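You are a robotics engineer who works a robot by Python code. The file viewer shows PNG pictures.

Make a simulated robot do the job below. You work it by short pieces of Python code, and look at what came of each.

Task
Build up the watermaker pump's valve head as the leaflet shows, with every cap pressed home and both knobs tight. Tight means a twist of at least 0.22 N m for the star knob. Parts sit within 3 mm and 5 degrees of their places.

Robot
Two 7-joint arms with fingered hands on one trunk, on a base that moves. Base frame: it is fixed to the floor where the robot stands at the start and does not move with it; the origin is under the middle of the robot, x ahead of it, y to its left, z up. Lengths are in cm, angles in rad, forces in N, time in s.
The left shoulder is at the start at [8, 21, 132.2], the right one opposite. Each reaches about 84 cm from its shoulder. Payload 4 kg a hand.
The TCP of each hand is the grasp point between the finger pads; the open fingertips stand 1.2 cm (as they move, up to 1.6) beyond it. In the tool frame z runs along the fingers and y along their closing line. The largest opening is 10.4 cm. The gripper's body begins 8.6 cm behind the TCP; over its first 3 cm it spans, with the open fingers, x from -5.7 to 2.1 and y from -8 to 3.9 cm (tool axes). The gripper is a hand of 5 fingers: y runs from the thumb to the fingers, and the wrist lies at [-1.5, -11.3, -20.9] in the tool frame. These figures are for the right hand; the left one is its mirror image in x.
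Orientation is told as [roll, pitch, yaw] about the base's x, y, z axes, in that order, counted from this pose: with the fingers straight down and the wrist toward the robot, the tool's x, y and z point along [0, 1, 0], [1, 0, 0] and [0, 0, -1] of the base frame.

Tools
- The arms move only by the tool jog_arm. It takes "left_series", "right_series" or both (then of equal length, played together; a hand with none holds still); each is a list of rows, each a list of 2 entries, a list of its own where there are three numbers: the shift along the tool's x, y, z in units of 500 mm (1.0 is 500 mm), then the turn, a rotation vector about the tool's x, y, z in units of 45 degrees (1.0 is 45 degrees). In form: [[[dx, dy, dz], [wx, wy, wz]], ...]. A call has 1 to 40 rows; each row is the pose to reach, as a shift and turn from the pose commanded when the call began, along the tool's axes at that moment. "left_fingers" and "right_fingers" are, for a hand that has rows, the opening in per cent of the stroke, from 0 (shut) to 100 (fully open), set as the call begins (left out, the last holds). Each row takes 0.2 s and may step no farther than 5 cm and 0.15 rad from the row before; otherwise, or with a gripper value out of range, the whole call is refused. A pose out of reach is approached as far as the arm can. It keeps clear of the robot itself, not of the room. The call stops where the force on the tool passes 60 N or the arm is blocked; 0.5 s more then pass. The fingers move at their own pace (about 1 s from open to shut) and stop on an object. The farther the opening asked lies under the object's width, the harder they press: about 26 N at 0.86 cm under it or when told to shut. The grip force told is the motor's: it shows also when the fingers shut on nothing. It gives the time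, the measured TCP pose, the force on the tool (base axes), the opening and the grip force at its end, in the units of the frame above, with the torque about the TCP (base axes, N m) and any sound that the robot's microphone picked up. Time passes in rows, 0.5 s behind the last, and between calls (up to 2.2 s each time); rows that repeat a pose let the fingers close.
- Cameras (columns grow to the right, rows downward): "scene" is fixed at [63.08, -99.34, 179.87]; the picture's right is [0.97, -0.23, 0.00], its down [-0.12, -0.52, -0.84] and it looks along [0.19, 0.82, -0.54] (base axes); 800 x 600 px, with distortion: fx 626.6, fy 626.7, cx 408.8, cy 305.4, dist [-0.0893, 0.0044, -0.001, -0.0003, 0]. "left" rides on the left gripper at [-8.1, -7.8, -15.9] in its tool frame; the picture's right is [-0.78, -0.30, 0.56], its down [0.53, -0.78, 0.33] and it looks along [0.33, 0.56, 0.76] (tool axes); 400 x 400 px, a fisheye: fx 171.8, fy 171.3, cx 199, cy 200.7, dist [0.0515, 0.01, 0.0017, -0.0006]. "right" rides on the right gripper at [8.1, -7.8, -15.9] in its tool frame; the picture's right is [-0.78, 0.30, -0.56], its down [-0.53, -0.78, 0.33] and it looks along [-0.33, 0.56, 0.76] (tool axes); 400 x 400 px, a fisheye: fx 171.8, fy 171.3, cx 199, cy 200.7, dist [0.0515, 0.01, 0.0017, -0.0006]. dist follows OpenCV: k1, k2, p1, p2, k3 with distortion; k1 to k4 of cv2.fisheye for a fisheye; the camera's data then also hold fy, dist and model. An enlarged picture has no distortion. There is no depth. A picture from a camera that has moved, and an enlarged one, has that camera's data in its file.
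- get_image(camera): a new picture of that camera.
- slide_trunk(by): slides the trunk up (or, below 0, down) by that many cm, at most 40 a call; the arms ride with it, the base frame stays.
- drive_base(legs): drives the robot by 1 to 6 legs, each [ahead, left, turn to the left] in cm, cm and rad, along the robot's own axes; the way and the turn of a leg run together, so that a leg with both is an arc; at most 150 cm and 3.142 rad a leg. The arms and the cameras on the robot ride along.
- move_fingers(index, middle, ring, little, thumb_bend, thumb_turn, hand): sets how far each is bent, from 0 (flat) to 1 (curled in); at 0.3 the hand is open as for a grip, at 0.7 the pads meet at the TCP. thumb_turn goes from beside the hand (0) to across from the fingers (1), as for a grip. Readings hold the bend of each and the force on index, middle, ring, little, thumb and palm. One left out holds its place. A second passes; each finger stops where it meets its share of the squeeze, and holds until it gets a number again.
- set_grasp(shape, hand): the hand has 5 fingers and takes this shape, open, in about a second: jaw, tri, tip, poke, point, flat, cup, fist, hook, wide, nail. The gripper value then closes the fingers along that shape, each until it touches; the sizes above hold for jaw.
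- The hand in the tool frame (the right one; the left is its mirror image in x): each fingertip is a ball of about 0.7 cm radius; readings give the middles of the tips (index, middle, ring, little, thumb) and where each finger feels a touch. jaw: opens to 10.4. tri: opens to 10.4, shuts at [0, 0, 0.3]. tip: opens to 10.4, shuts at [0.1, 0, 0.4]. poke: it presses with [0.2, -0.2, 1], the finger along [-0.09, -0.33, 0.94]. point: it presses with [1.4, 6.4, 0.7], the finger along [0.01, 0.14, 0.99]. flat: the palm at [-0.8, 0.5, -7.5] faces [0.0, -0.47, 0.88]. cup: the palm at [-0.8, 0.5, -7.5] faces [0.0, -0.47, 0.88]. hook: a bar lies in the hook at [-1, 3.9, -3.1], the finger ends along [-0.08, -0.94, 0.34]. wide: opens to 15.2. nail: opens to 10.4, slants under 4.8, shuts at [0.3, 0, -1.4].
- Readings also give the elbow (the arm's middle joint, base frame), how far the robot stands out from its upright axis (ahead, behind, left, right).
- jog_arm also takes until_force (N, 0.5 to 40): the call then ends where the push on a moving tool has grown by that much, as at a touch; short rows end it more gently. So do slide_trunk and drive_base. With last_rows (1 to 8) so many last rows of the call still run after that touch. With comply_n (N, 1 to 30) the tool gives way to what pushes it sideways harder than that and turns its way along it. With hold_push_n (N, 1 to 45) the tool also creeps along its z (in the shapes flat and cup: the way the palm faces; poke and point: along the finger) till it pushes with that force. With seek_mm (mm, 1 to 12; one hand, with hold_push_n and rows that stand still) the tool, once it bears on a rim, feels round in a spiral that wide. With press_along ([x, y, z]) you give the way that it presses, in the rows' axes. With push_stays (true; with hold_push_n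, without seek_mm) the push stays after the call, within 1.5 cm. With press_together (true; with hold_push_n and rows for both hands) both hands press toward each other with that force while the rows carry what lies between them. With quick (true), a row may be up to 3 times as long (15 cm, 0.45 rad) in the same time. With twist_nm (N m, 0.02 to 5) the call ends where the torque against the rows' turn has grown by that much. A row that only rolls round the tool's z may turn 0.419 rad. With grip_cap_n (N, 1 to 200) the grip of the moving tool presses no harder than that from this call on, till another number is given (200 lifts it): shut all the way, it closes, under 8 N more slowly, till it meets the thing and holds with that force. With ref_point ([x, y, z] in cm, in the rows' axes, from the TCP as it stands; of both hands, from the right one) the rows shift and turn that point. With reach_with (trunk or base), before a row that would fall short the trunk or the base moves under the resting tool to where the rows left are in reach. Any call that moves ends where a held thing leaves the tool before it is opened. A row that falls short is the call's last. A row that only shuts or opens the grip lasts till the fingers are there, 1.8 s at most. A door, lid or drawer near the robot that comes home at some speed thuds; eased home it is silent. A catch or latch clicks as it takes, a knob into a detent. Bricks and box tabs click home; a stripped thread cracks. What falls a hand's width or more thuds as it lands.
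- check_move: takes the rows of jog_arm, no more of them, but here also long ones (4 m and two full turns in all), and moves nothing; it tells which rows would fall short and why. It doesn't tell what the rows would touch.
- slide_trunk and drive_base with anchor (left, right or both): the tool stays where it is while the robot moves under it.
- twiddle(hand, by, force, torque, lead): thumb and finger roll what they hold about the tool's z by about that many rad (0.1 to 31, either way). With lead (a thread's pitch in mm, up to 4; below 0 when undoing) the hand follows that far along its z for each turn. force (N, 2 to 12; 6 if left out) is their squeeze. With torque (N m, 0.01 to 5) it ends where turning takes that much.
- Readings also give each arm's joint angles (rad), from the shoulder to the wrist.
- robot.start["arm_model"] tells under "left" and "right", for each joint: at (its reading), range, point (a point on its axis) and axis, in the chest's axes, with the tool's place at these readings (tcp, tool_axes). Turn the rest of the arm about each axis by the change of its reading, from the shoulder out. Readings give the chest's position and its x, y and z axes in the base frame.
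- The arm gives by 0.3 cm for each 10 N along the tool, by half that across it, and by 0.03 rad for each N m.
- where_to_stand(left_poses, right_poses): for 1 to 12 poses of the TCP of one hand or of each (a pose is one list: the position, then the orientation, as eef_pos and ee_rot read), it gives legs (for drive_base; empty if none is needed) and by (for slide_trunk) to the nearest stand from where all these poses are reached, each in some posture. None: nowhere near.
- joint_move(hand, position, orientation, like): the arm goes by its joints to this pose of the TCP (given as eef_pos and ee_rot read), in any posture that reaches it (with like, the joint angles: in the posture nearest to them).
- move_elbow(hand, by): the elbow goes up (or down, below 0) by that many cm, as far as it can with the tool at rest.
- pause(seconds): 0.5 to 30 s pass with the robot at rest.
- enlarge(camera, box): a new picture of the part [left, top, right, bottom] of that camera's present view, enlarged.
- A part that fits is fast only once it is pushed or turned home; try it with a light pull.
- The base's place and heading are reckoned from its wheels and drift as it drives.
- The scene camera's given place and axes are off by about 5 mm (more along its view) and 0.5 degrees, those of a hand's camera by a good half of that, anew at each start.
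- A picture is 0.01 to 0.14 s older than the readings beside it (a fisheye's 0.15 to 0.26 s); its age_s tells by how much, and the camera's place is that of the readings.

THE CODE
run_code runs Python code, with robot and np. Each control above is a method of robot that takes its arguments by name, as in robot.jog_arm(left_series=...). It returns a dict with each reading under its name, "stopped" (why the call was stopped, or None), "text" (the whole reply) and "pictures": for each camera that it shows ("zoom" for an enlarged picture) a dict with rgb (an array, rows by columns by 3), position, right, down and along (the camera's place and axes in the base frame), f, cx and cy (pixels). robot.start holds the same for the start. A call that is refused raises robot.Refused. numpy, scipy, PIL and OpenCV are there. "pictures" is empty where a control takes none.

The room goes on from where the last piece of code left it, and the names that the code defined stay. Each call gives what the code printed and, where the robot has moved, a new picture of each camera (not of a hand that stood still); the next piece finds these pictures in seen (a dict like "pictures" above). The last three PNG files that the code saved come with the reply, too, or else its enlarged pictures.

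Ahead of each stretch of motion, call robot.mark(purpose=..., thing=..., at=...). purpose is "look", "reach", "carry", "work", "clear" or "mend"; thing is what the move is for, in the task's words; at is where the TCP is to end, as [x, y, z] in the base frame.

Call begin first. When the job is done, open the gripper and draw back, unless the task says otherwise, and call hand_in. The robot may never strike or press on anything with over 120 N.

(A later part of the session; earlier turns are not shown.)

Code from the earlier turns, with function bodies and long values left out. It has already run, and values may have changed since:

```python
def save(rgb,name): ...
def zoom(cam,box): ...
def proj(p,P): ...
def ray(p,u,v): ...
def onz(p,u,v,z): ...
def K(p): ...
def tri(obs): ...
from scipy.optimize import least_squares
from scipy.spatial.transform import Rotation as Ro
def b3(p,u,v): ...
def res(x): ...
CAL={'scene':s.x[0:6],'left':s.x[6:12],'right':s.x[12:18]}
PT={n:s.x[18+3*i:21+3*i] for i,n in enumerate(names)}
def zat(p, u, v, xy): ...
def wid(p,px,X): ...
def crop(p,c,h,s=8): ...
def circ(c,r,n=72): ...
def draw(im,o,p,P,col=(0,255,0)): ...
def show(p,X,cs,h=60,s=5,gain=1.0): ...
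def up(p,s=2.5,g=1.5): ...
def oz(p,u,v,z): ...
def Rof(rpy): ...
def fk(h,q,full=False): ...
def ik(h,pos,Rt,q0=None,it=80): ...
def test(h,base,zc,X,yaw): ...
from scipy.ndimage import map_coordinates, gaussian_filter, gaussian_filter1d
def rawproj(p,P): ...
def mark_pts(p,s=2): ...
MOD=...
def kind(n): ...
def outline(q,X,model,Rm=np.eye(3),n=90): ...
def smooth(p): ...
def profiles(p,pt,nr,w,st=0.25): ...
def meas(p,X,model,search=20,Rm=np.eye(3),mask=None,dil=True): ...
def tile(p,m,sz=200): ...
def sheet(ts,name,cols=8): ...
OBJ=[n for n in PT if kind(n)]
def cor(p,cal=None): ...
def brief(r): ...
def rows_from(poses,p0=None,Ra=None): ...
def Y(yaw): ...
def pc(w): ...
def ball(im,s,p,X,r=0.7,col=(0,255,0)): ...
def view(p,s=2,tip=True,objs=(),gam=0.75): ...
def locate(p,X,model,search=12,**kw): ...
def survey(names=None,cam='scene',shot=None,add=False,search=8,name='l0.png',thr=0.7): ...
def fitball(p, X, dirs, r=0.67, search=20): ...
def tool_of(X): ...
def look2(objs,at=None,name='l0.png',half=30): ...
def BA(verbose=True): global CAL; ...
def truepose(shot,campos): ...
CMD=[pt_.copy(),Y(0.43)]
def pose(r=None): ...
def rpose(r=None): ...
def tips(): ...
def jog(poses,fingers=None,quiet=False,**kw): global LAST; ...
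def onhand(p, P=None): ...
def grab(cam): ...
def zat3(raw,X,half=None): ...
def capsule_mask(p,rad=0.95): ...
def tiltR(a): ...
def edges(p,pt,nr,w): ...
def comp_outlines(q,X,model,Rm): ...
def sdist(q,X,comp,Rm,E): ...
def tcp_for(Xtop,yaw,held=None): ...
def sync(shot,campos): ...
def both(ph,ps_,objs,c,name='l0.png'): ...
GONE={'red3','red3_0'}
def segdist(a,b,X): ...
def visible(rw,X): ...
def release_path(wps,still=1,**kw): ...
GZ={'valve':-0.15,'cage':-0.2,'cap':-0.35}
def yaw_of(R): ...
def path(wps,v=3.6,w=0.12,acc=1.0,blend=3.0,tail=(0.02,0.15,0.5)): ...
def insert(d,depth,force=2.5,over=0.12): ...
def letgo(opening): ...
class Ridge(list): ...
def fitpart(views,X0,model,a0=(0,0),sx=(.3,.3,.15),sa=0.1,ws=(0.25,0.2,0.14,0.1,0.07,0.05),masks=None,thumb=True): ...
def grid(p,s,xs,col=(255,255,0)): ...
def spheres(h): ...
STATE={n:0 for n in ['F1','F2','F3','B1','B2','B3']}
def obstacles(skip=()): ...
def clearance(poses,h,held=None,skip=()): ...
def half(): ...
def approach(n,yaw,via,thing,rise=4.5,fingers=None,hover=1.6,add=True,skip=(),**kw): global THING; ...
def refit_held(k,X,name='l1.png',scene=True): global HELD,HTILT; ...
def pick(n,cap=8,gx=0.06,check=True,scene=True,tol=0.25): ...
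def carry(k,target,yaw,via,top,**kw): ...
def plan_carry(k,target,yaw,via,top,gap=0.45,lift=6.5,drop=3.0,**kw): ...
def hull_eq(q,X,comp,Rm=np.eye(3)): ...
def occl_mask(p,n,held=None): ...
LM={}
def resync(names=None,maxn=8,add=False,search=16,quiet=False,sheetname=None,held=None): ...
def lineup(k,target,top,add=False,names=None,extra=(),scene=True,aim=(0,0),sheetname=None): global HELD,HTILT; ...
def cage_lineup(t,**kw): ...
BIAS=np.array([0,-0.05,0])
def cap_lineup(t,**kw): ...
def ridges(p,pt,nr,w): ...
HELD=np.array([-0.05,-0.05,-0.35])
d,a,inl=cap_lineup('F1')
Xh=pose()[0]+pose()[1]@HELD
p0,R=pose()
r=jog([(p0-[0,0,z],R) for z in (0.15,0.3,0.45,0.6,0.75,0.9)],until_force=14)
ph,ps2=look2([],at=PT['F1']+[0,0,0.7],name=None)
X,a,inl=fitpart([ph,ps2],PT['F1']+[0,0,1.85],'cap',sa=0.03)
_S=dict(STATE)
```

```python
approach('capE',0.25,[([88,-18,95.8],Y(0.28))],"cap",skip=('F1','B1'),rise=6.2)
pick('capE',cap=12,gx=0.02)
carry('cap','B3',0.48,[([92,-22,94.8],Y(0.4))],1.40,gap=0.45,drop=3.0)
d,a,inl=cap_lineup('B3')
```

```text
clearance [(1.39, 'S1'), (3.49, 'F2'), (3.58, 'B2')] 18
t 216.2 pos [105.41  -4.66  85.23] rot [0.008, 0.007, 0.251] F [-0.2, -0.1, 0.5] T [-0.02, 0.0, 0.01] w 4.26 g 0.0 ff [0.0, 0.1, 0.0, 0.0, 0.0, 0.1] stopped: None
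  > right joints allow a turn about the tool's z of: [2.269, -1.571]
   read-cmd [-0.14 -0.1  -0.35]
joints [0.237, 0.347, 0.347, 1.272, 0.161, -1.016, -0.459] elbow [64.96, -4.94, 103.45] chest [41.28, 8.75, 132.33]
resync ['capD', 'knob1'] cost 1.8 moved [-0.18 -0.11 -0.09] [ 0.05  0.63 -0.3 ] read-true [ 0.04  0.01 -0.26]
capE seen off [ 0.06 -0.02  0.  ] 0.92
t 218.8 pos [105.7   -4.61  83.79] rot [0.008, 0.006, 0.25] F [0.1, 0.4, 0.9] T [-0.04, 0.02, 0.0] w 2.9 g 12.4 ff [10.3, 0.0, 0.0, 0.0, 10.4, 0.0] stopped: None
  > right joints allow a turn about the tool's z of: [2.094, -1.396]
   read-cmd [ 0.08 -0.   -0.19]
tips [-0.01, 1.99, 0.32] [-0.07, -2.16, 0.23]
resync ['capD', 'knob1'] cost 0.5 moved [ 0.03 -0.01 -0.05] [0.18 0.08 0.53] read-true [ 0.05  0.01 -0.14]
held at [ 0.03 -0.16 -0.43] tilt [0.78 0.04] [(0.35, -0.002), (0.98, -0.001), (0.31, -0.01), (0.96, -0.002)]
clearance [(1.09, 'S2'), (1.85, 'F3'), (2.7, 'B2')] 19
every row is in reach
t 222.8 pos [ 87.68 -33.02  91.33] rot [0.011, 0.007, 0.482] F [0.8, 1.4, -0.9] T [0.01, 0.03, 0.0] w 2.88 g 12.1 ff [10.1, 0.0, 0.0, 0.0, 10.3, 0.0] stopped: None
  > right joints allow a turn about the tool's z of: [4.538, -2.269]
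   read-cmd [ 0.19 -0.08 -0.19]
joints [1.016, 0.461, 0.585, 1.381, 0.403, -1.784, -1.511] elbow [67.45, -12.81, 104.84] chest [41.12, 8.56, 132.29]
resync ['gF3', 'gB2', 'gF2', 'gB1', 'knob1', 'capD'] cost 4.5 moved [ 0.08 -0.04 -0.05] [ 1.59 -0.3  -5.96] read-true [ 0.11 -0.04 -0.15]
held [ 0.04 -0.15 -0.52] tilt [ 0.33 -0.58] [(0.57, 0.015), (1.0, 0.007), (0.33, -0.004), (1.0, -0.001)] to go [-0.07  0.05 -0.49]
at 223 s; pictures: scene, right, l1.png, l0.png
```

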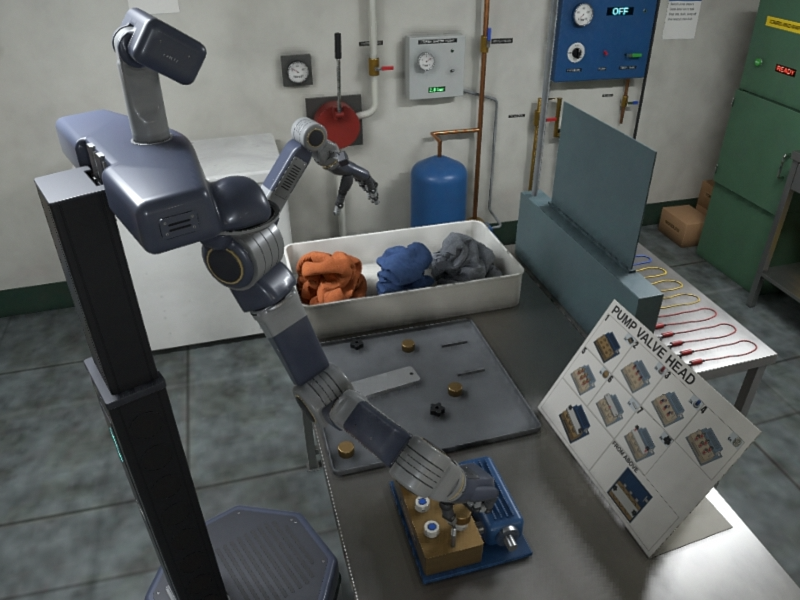

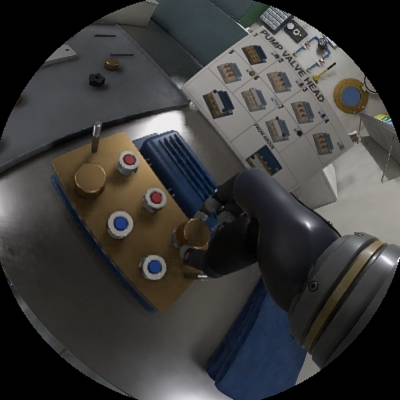

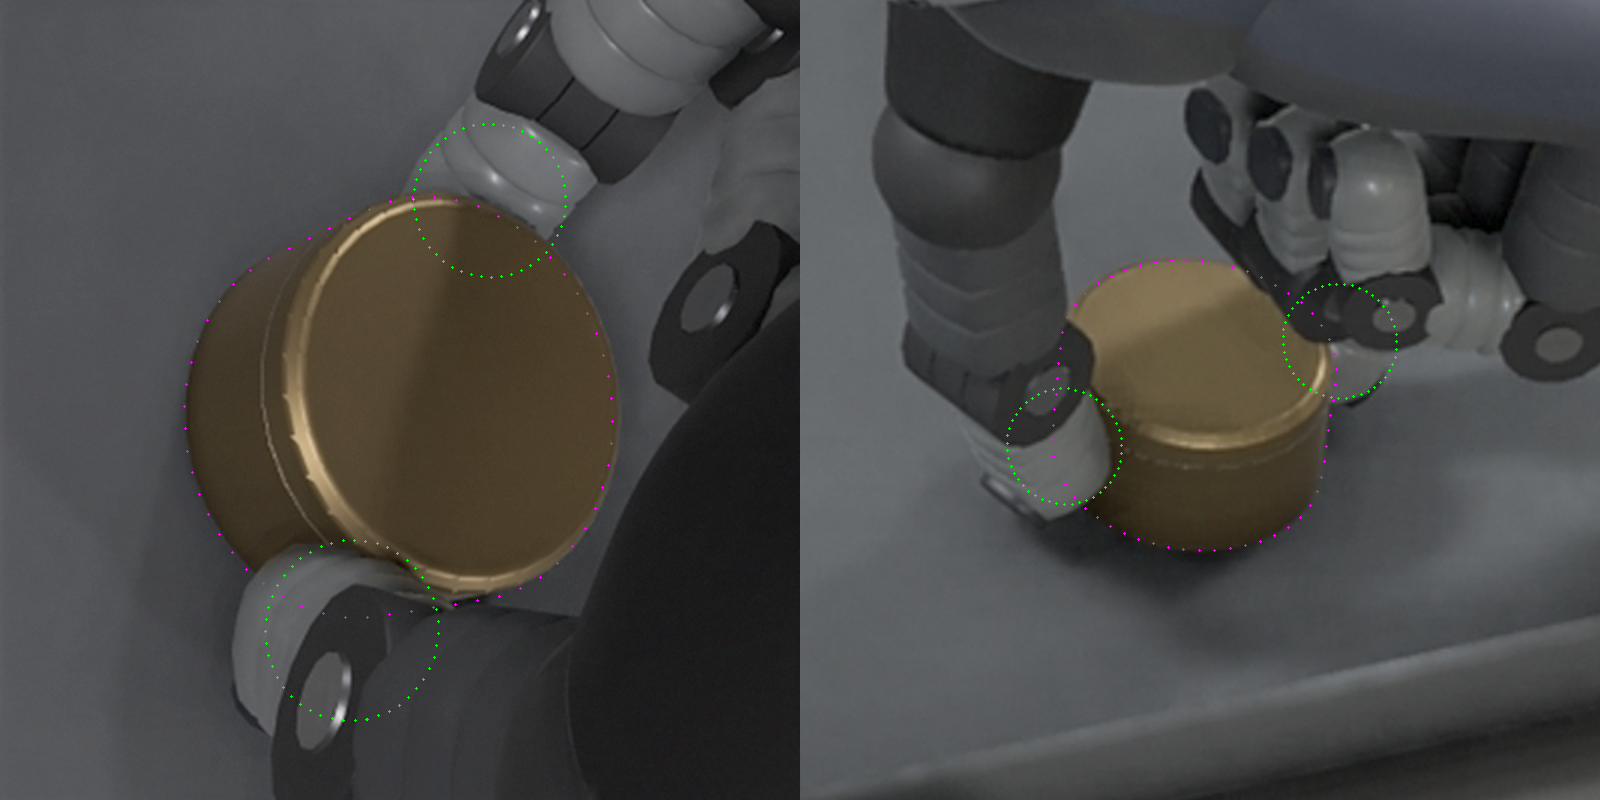

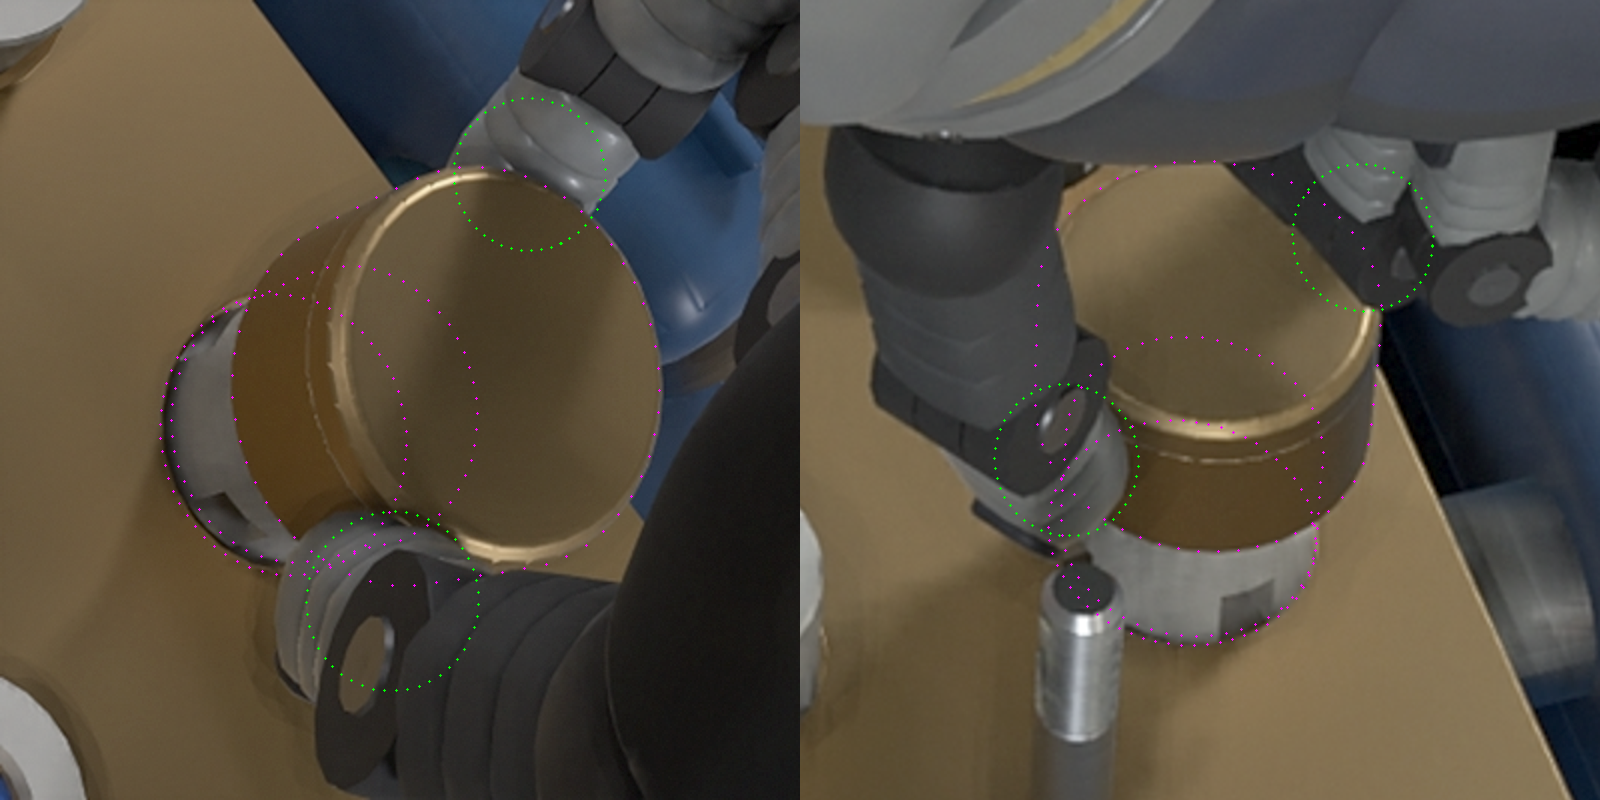

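```python
def resync(names=None,maxn=8,add=False,search=16,quiet=False,sheetname=None,held=None):
    rp,rR=rpose()
    CMD[1]=Ro.from_rotvec(0.6*Ro.from_matrix(rR@CMD[1].T).as_rotvec()).as_matrix()@CMD[1]
    rw=grab('right'); p0,R=pose()
    if names is None:
        names=[n for n in OBJ+['S1','S2']+list(LM) if n not in GONE and STATE.get(n,0)<2 and visible(rw,PT[n]-[0,0,0.5])]
        names.sort(key=lambda n:np.linalg.norm(PT[n]-p0)+(0 if kind(n) in('bore','cage',None) else 5)); names=names[:maxn]
    ob=[];ts=[]
    for n in names:
        k=kind(n) or ('stud' if n[0]=='S' else LM[n]); p=zat3(rw,PT[n]-[0,0,{'bore':0,'stud':2.4}.get(k,1)],30)
        try: m=meas(p,PT[n],MOD[k],search=search,mask=occl_mask(p,n,held) if k in('bore','stud') else None,dil=k not in('bore','stud'))
        except Exception as e: m=None
        if m and m['inl']>0.68 and len(m['pt'])>22: m['k']=k; ob.append((n,p,m)); ts.append(tile(p,m))
        p.pop('sm',None)
    if sheetname and ts: sheet(ts,sheetname)
    c=rw['position']; er=Ro.from_matrix(rR@R.T).as_rotvec()
    def res(x):
        cal=dict(CAL,shot={'x':x}); r=[]
        for n,p,m in ob:
            r.append((proj(cor(dict(p,shot='x'),cal),PT[n])-m['uv'])/np.hypot(0.4,m['scale']*{'bore':0.012,'cage':0.02,'cap':0.03,'valve':0.03}.get(m['k'],0.025)))
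        pn=c+x[:3]+Ro.from_rotvec(x[3:]).apply(p0-c)
        return np.concatenate(r+[x[:3]/0.25,(x[3:]-er*0.5)/0.002,(pn-rp-[0,0,0.07])/0.12])
    s=least_squares(res,np.zeros(6),loss='cauchy',f_scale=2,x_scale=[1,1,1,.02,.02,.02]); x=s.x
    Q=Ro.from_rotvec(x[3:]).as_matrix(); pn=c+x[:3]+Q@(p0-c)
    CMD[0],CMD[1]=pn,Q@R
    if not quiet: print('resync',[n for n,_,_ in ob],'cost',round(s.cost,1),'moved',pn-p0,x[3:]*1e3,'read-true',rp-pn)
    return s.cost
import warnings; warnings.filterwarnings('ignore')
def cap_on(t,d,force=14):
    p0,R=pose(); dxy=np.r_[d[:2],0]; gap=-d[2]; pp=[]
    if np.linalg.norm(dxy)>0.1: pp.append((p0+dxy*0.8,R))
    for z in [0.15,gap,gap+0.3,gap+0.7,gap+1.1,gap+1.4]+[gap+1.4+0.15*i for i in range(1,8)]: pp.append((p0+dxy-[0,0,z],R))
    robot.mark(purpose="work",thing="cap",at=[float(v) for v in p0+dxy-[0,0,gap+1.5]])
    r=jog(pp,until_force=force); snap='snap' in r['text']
    print('went',round(p0[2]-rpose()[0][2]-gap,2),'snap',snap)
    return snap
snap=cap_on('B3',d+BIAS*0.6)
resync(held='cap')
ph,ps2=look2([],at=PT['B3']+[0,0,0.7],name=None)
X,a,inl=fitpart([ph,ps2],PT['B3']+[0,0,1.85],'cap',sa=0.03); print(X-PT['B3'],a*57.3,inl,tool_of(X)); both(ph,ps2,[(X,'cap',tiltR(a))],X-[0,0,1])
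```

```text
t 225.9 pos [ 87.52 -32.93  89.42] rot [0.005, 0.003, 0.48] F [-2.8, 0.8, 3.2] T [-0.02, 0.01, 0.04] w 3.03 g 11.9 ff [10.2, 0.0, 0.0, 0.0, 12.1, 0.1] stopped: stopped in row 13 (right hand): the force on the tool changed by as much as was asked; the commanded pose now lies on the row's line, as far along as the tool got
  > right joints allow a turn about the tool's z of: [4.363, -2.094]
  > heard: snap
  > stopped in row 13 (right hand): the force on the tool changed by as much as was asked; the commanded pose now lies on the row's line, as far along as the tool got
   read-cmd [0. 0. 0.]
went 1.57 snap True
resync ['gF3', 'gB2', 'gF2', 'gB1', 'S1', 'knob1', 'capD'] cost 0.7 moved [0.01 0.01 0.07] [-0.5  -0.58  0.38] read-true [-0.01 -0.01 -0.07]
[0.   0.01 1.85] [-0.06 -0.5 ] [(0.62, 0.01), (0.91, 0.005), (0.33, -0.001), (0.98, 0.003)] [ 0.07 -0.2  -0.66]
at 226 s; pictures: scene, right, l0.png
```

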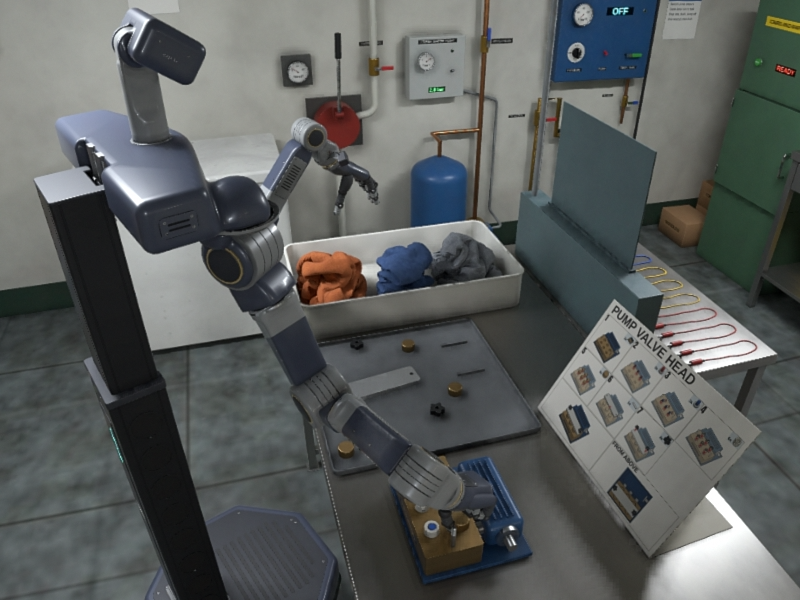

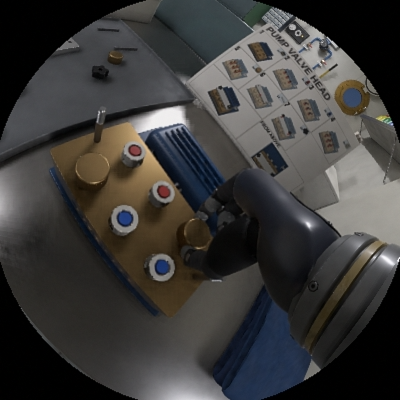

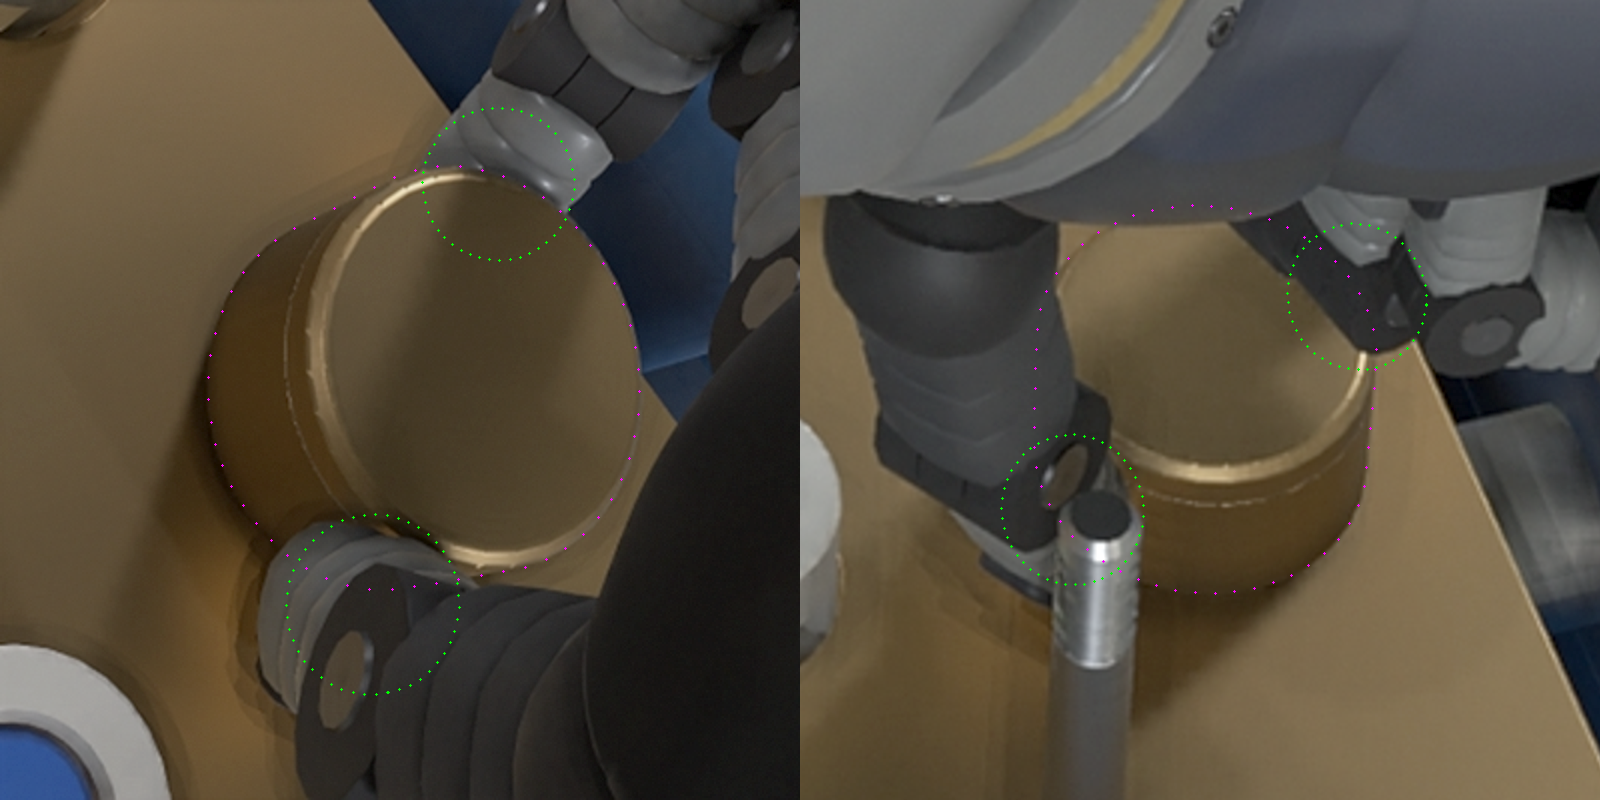

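```python
STATE['B3']=3; GZ['cap']=-0.27
letgo(4.2)
approach('capD',0.55,[([91.5,-17,95],Y(0.5))],"cap",skip=('B3',),rise=5)
pick('capD',cap=12,gx=0.02)
carry('cap','F3',0.9,[([88.5,-20,95.0],Y(0.8))],1.40,gap=0.45,drop=3.2)
d,a,inl=cap_lineup('F3',scene=False)
```

```text
opened 4.22 [0.1, 0.0, 0.0, 0.1, 0.1, 0.0] [0.5, -0.2, 0.0]
clearance [(0.77, 'F3'), (0.79, 'S2'), (3.04, 'knob1')] 21
t 232.4 pos [98.4   7.13 85.54] rot [0.003, 0.004, 0.55] F [0.2, 0.1, -0.1] T [-0.01, 0.02, -0.03] w 4.26 g 0.0 ff [0.0, 0.0, 0.0, 0.1, 0.0, 0.1] stopped: None
  > right joints allow a turn about the tool's z of: [2.967, -2.269]
   read-cmd [-0.07  0.07 -0.12]
joints [0.119, 0.182, 0.124, 1.464, 0.23, -1.045, -0.422] elbow [60.29, -5.73, 102.47] chest [41.2, 8.63, 132.24]
resync ['knob1', 'hole2', 'capF'] cost 0.7 moved [-0.1   0.01 -0.03] [0.12 1.1  1.51] read-true [ 0.03  0.07 -0.09]
capD seen off [-0.01 -0.03  0.  ] 0.96
t 235.0 pos [98.58  7.07 83.97] rot [-0.002, -0.004, 0.551] F [-0.1, 0.3, -0.4] T [0.01, 0.02, -0.01] w 2.83 g 12.3 ff [11.4, 0.0, 0.1, 0.0, 11.4, 0.0] stopped: None
  > right joints allow a turn about the tool's z of: [2.793, -2.094]
   read-cmd [ 0.11  0.06 -0.09]
tips [-0.02, 2.03, 0.31] [-0.01, -2.23, 0.33]
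resync ['knob1', 'hole2', 'capF'] cost 0.6 moved [ 0.08  0.03 -0.1 ] [-0.45 -1.08 -0.03] read-true [0.03 0.03 0.01]
held at [-0.04 -0.12 -0.42] tilt [0.02 2.42] [(0.63, -0.001), (0.94, 0.025), (0.29, -0.009), (1.0, -0.003)]
clearance [(1.75, 'B3'), (1.94, 'S2'), (2.37, 'F2')] 21
every row is in reach
t 239.4 pos [ 82.22 -33.2   91.39] rot [0.002, 0.006, 0.895] F [-0.7, 0.7, -0.6] T [-0.01, 0.0, 0.03] w 2.72 g 12.3 ff [11.1, 0.0, 0.0, 0.0, 11.1, 0.0] stopped: None
  > right joints allow a turn about the tool's z of: [3.316, -1.92]
   read-cmd [-0.03 -0.1  -0.14]
joints [1.553, 0.463, -0.065, 1.309, 0.672, -1.958, -1.759] elbow [61.8, -17.7, 104.5] chest [41.12, 8.62, 132.33]
resync ['gF2', 'gB1', 'S1', 'capA', 'capB', 'knob1', 'hole2'] cost 1.5 moved [-0.08  0.06 -0.04] [-0.69  0.35 -1.61] read-true [ 0.05 -0.16 -0.1 ]
held [-0.07 -0.1  -0.43] tilt [0.38 3.29] [(0.83, 0.004), (0.96, 0.009)] to go [ 0.08 -0.12 -0.42]
at 239 s; pictures: scene, right, l1.png, l0.png
```

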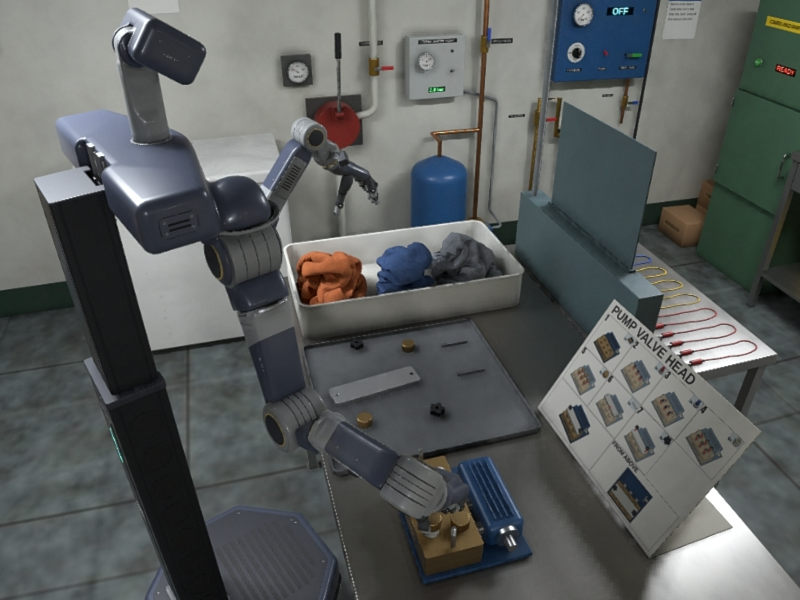

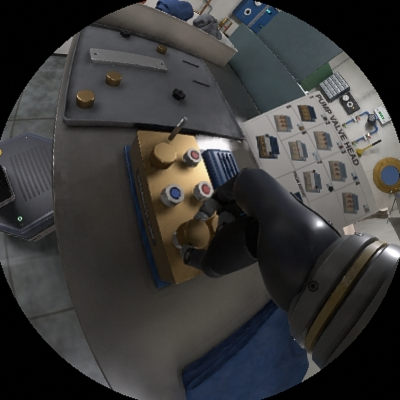

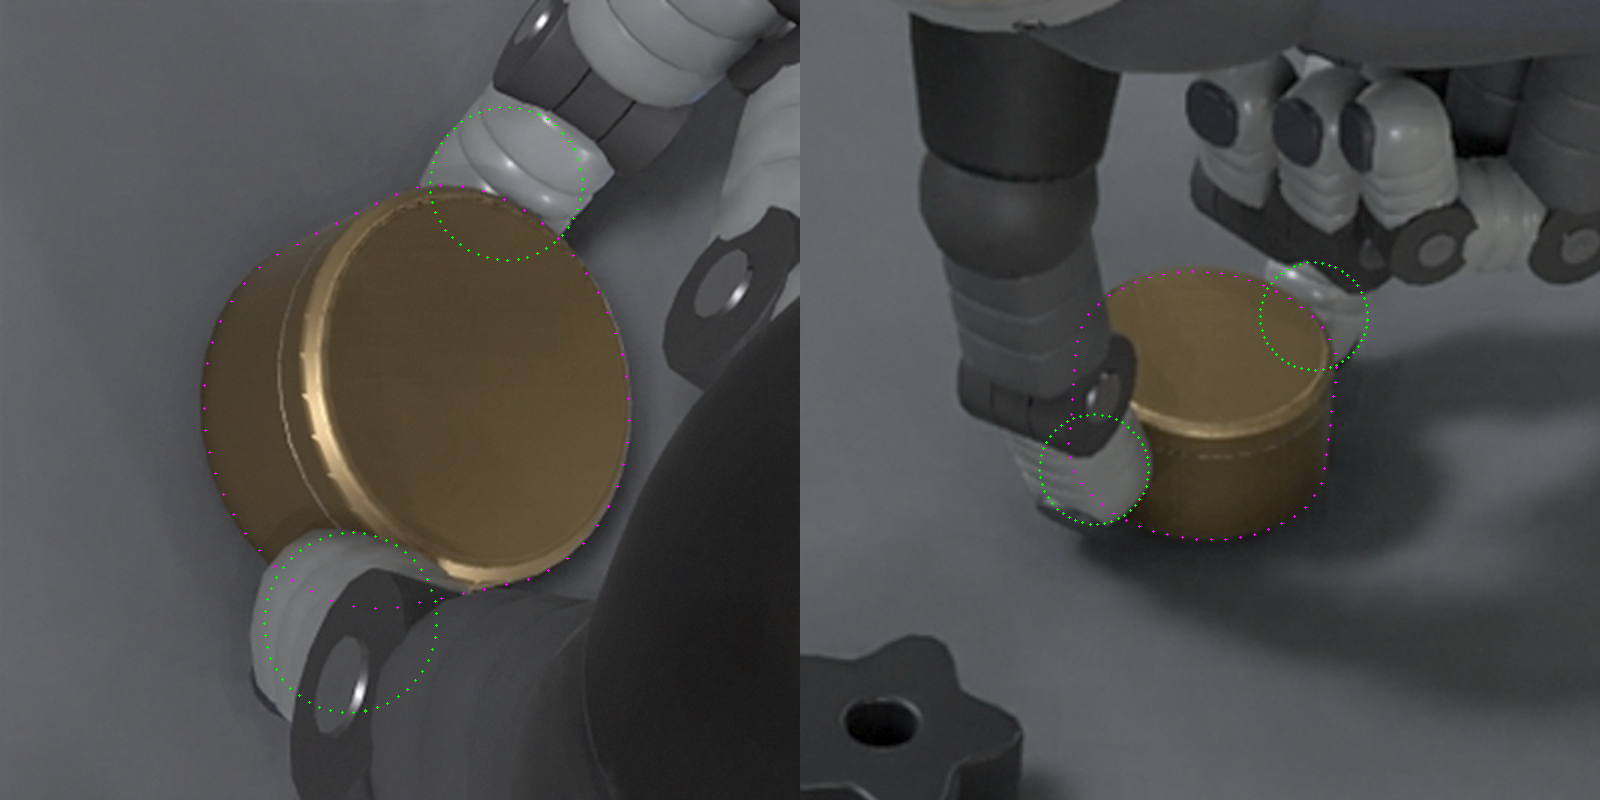

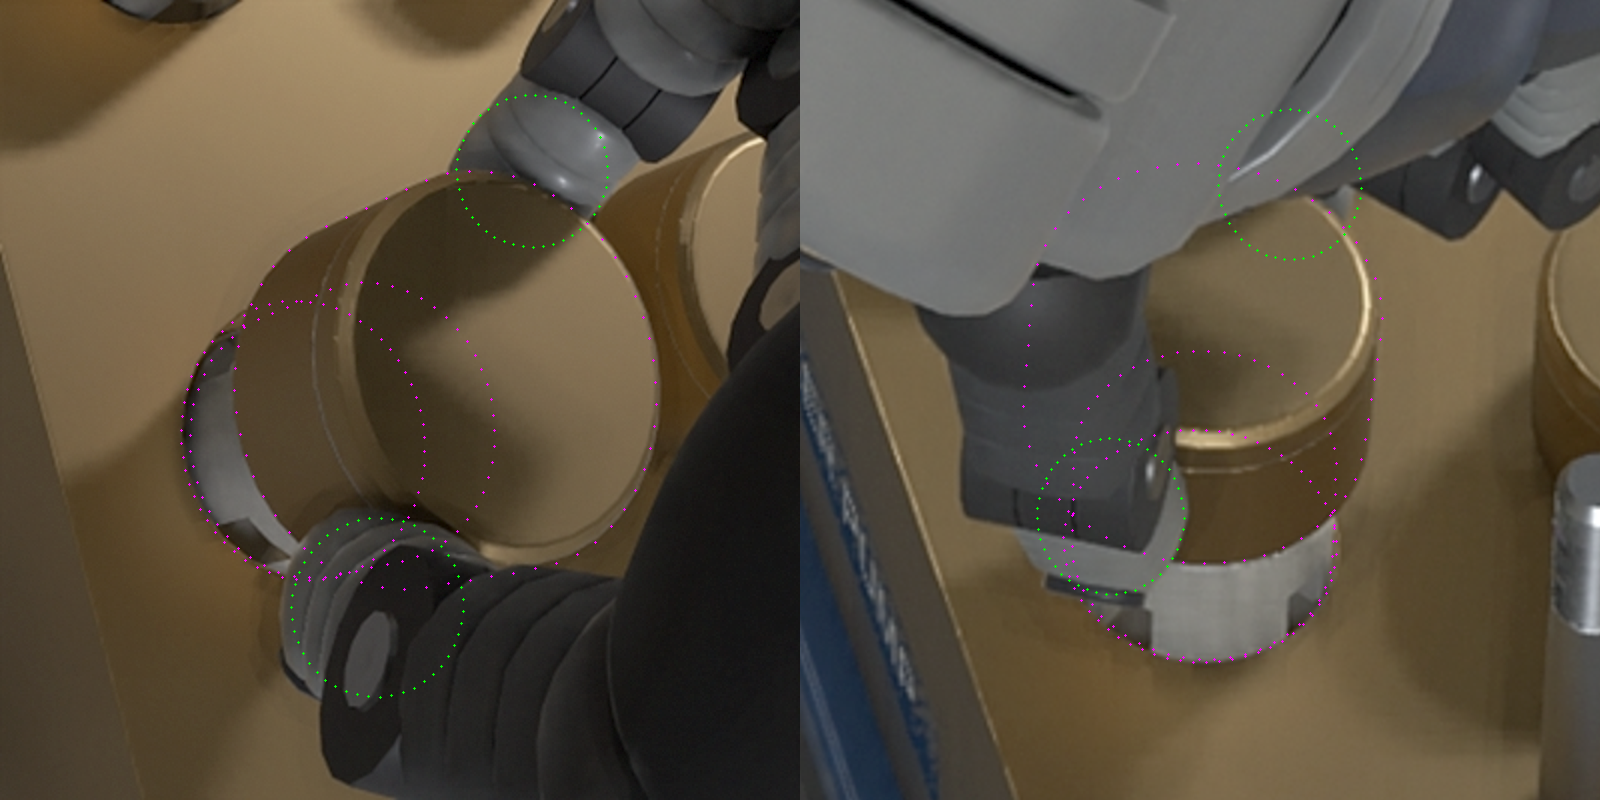

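```python
def cap_check(t,scene=True,name='l2.png'):
    resync(held='cap',quiet=True)
    ph,ps2=look2([],at=PT[t]+[0,0,0.7],name=None)
    X,a,inl=fitpart([ph,ps2] if scene else [ph],PT[t]+[0,0,1.85],'cap',sa=0.02); print('seated',t,X-PT[t],a*57.3,inl); both(ph,ps2,[(X,'cap',tiltR(a))],X-[0,0,1],name)
snap=cap_on('F3',d+BIAS*0.8)
cap_check('F3',scene=False)
assert snap
STATE['F3']=3
letgo(4.2)
approach('capB',0.5,[([79,-17,95.5],Y(0.65))],"cap",skip=('F3',),rise=5.5)
pick('capB',cap=12,gx=0.02)
carry('cap','F2',0.65,[([79,-15,96.3],Y(0.58))],1.40,gap=0.45,drop=4,lift=9)
d,a,inl=cap_lineup('F2')
```

```text
t 242.8 pos [ 82.22 -33.32  89.57] rot [-0.003, 0.003, 0.896] F [-1.5, 1.6, 4.1] T [0.08, -0.01, 0.04] w 2.86 g 11.9 ff [12.3, 0.1, 0.0, 0.0, 11.9, 0.1] stopped: stopped in row 14 (right hand): the force on the tool changed by as much as was asked; the commanded pose now lies on the row's line, as far along as the tool got
  > right joints allow a turn about the tool's z of: [3.491, -1.92]
  > heard: snap
  > stopped in row 14 (right hand): the force on the tool changed by as much as was asked; the commanded pose now lies on the row's line, as far along as the tool got
   read-cmd [0. 0. 0.]
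went 1.5 snap True
seated F3 [-0.   -0.01  1.93] [0.79 1.4 ] [(0.76, -0.002), (0.94, 0.007)]
opened 4.23 [0.1, 0.0, 0.0, 0.0, 0.0, 0.0] [-0.4, 0.4, 0.5]
clearance [(1.09, 'S2'), (1.41, 'B3'), (1.58, 'B2')] 19
t 250.2 pos [76.23  1.63 85.71] rot [0.005, 0.006, 0.504] F [-0.2, -0.5, 0.1] T [-0.05, 0.01, -0.04] w 4.23 g 0.1 ff [0.0, 0.0, 0.0, 0.1, 0.0, 0.0] stopped: None
  > right joints allow a turn about the tool's z of: [0.698, -1.745]
   read-cmd [-0.07 -0.09  0.05]
joints [1.351, -0.808, -0.398, 2.053, 0.353, -1.056, -1.318] elbow [42.61, 10.72, 112.56] chest [41.06, 8.88, 132.31]
resync ['capA', 'hole1', 'hole2', 'knob2', 'capF'] cost 1.9 moved [-0.05 -0.06 -0.  ] [0.88 1.83 1.64] read-true [-0.02 -0.02  0.05]
capB seen off [-0.02 -0.01  0.  ] 0.9
t 252.8 pos [76.33  1.56 83.86] rot [0.001, 0.0, 0.504] F [0.2, -0.7, 0.2] T [0.04, 0.01, -0.01] w 2.77 g 12.3 ff [10.5, 0.0, 0.1, 0.0, 10.6, 0.0] stopped: None
  > right joints allow a turn about the tool's z of: [0.698, -1.92]
   read-cmd [ 0.04 -0.13 -0.2 ]
tips [-0.06, 1.96, 0.37] [-0.01, -2.15, 0.31]
resync ['capA', 'hole1', 'hole2', 'knob2', 'capF'] cost 1.4 moved [ 0.04 -0.07 -0.12] [ 0.75 -0.03  0.81] read-true [-0.   -0.06 -0.08]
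held at [ 0.09 -0.07 -0.42] tilt [0.43 2.86] [(0.52, -0.009), (1.0, 0.012), (0.24, -0.003), (0.96, -0.001)]
clearance [(1.82, 'B2'), (2.21, 'F1'), (2.26, 'F3')] 18
every row is in reach
t 257.7 pos [ 81.75 -27.64  91.42] rot [-0.002, -0.002, 0.645] F [0.4, -0.6, -1.5] T [0.01, 0.04, 0.01] w 2.72 g 11.5 ff [10.8, 0.0, 0.0, 0.0, 10.5, 0.1] stopped: None
  > right joints allow a turn about the tool's z of: [2.793, -2.618]
   read-cmd [-0.29  0.03 -0.11]
joints [1.576, 0.222, -0.117, 1.621, 0.702, -1.843, -1.484] elbow [58.46, -11.56, 102.11] chest [41.19, 8.64, 132.19]
resync ['S1', 'capA', 'knob1', 'hole2'] cost 14.2 moved [-0.1   0.02  0.04] [-0.71 -0.29 -0.3 ] read-true [-0.19  0.02 -0.15]
held [ 0.13 -0.12 -0.51] tilt [0.63 2.84] [(0.5, -0.01), (0.92, 0.006), (0.42, -0.013), (1.0, 0.005)] to go [ 0.22 -0.05 -0.58]
at 258 s; pictures: scene, right, l2.png, l1.png, l0.png
```

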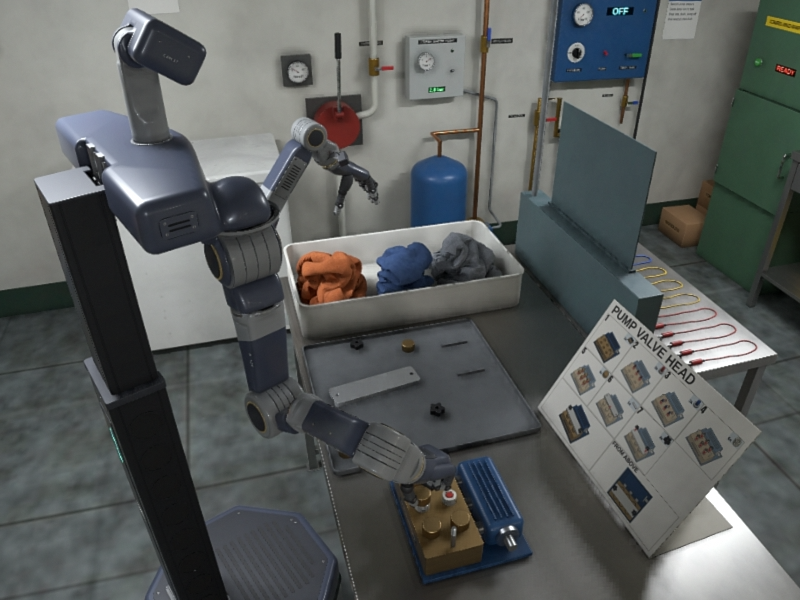

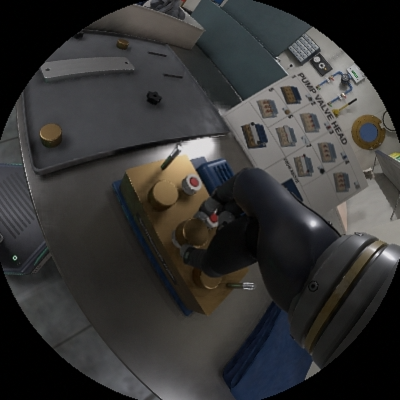

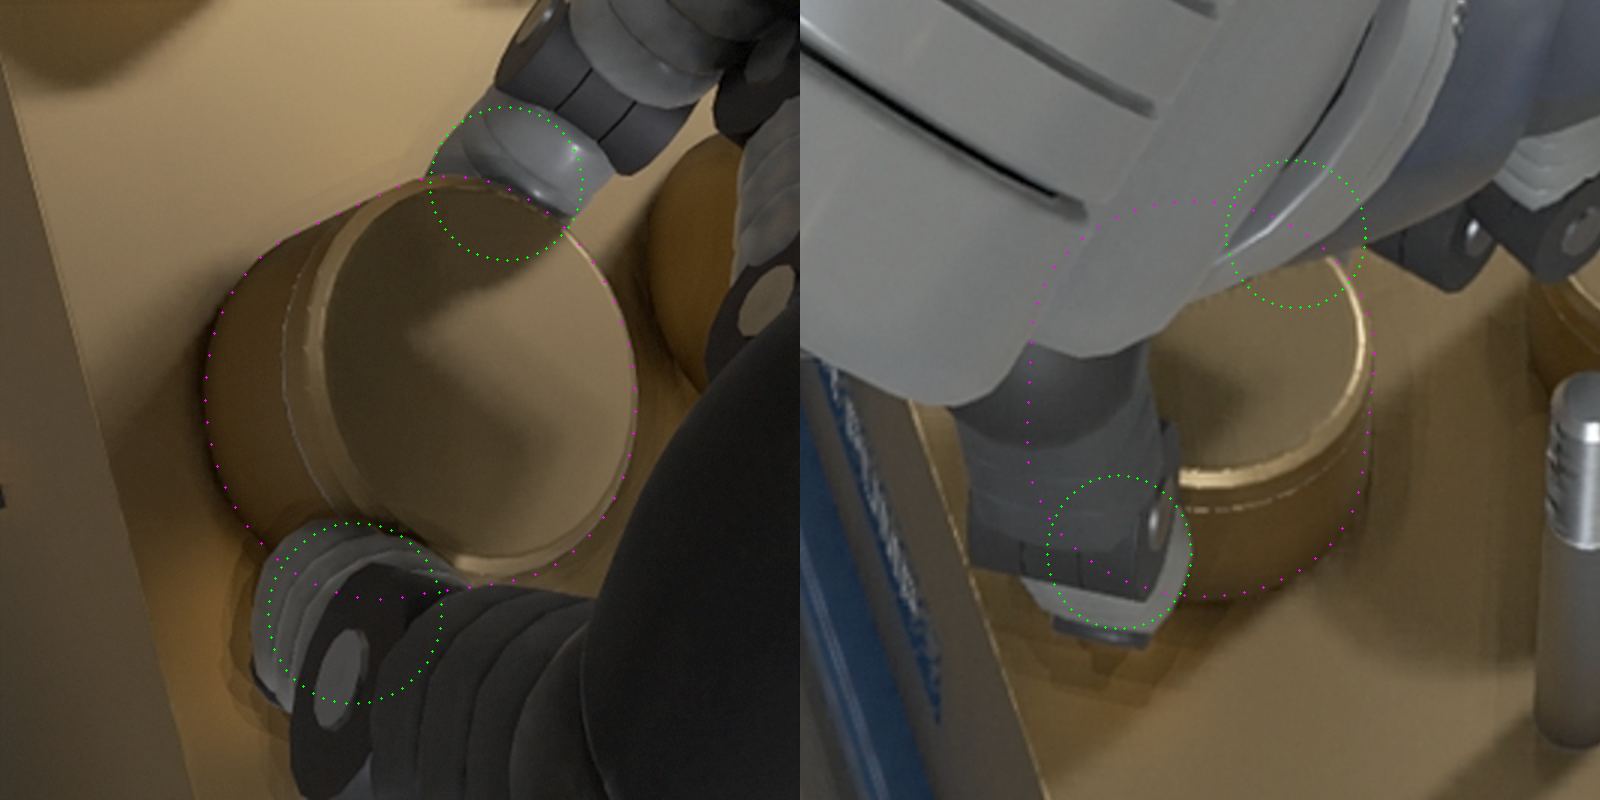

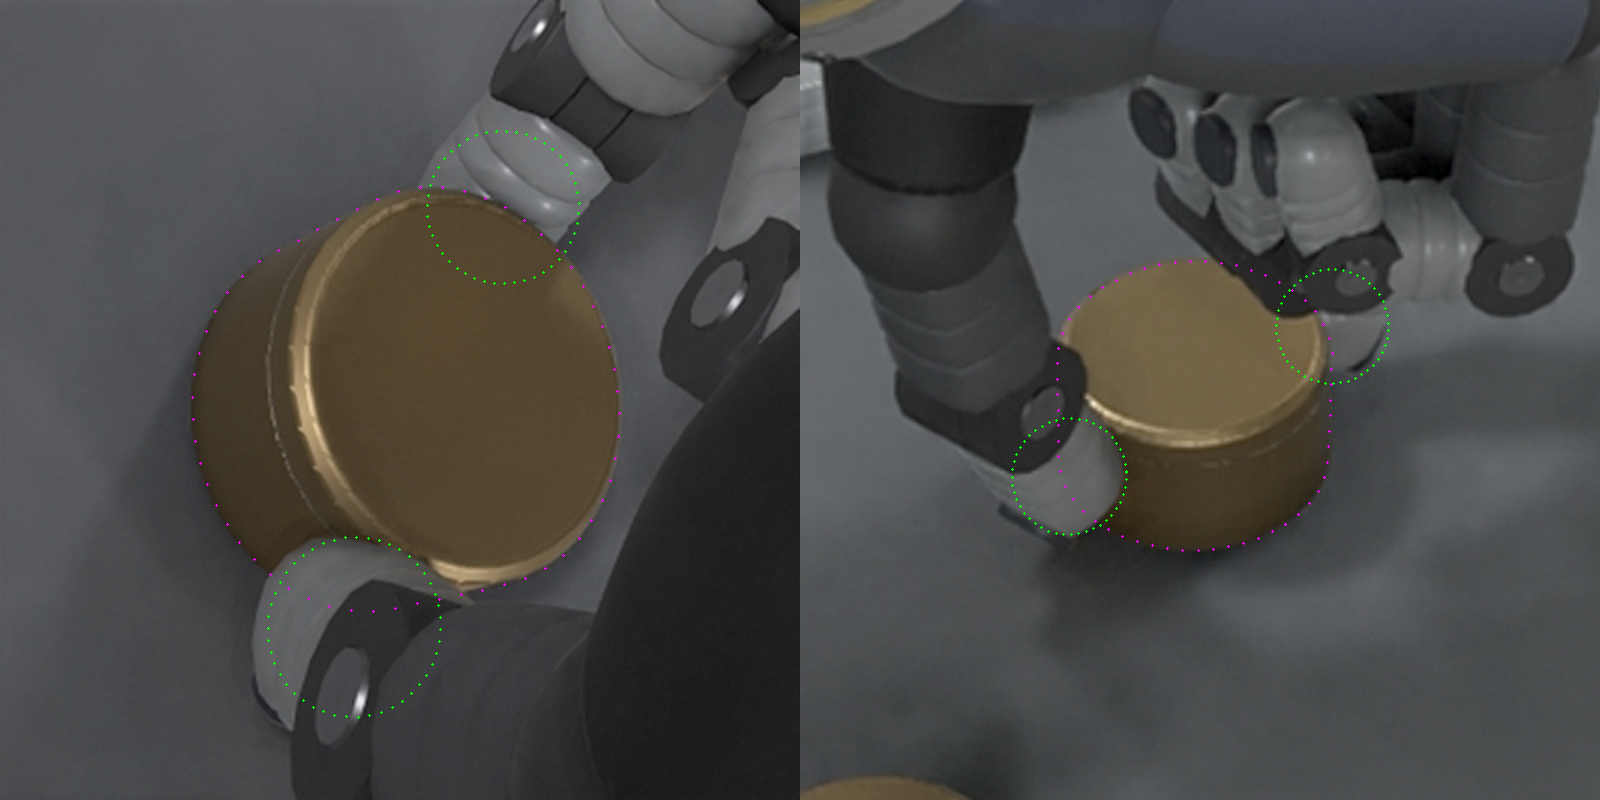

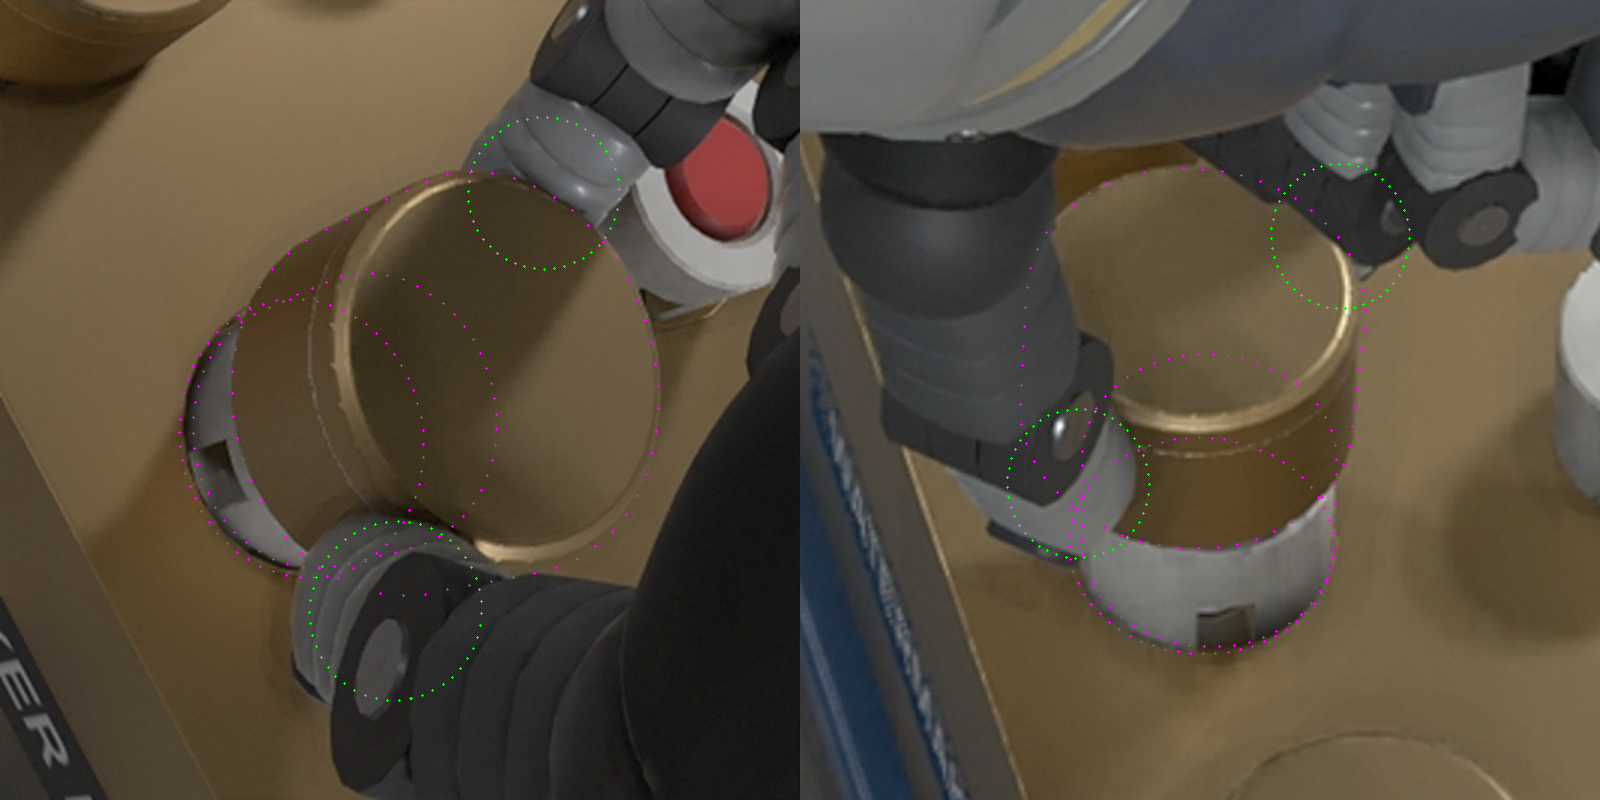

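```python
snap=cap_on('F2',d+BIAS*0.4)
cap_check('F2')
assert snap
STATE['F2']=3
letgo(4.2)
for y in (0.1,0.3,0.5):
    G=PT['capA']+[0,0,-0.3]; pp=path([(pose()[0]+[0,0,5],pose()[1]),([76,-17,94.5],Y((y+0.65)/2)),(G+[0,0,5],Y(y)),(G,Y(y))]); print(y,robot.check_move(right_series=rows_from(pp))['text'].split('right fingertips')[0],clearance(pp,2.85,skip=('F2','capA')))
```

```text
t 260.8 pos [ 82.04 -27.69  89.64] rot [-0.007, -0.002, 0.643] F [-3.1, -0.5, 3.4] T [0.03, 0.0, -0.05] w 2.69 g 11.9 ff [10.7, 0.0, 0.0, 0.0, 12.4, 0.1] stopped: stopped in row 13 (right hand): the force on the tool changed by as much as was asked; the commanded pose now lies on the row's line, as far along as the tool got
  > right joints allow a turn about the tool's z of: [2.967, -2.618]
  > heard: snap
  > stopped in row 13 (right hand): the force on the tool changed by as much as was asked; the commanded pose now lies on the row's line, as far along as the tool got
   read-cmd [0. 0. 0.]
went 1.35 snap True
seated F2 [0.03 0.01 1.87] [0.55 0.99] [(0.46, -0.02), (0.96, 0.01), (0.34, -0.005), (0.93, 0.003)]
opened 4.25 [0.0, 0.1, 0.1, 0.0, 0.0, 0.0] [0.1, -0.3, 0.0]
0.1 every row is in reach
 [(0.97, 'B2'), (1.77, 'B1'), (1.93, 'F3')]
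0.3 every row is in reach
 [(0.97, 'B2'), (1.77, 'B1'), (1.93, 'F3')]
0.5 every row is in reach
 [(0.97, 'B2'), (1.77, 'B1'), (1.93, 'F3')]
at 263 s; pictures: scene, right, l2.png
```

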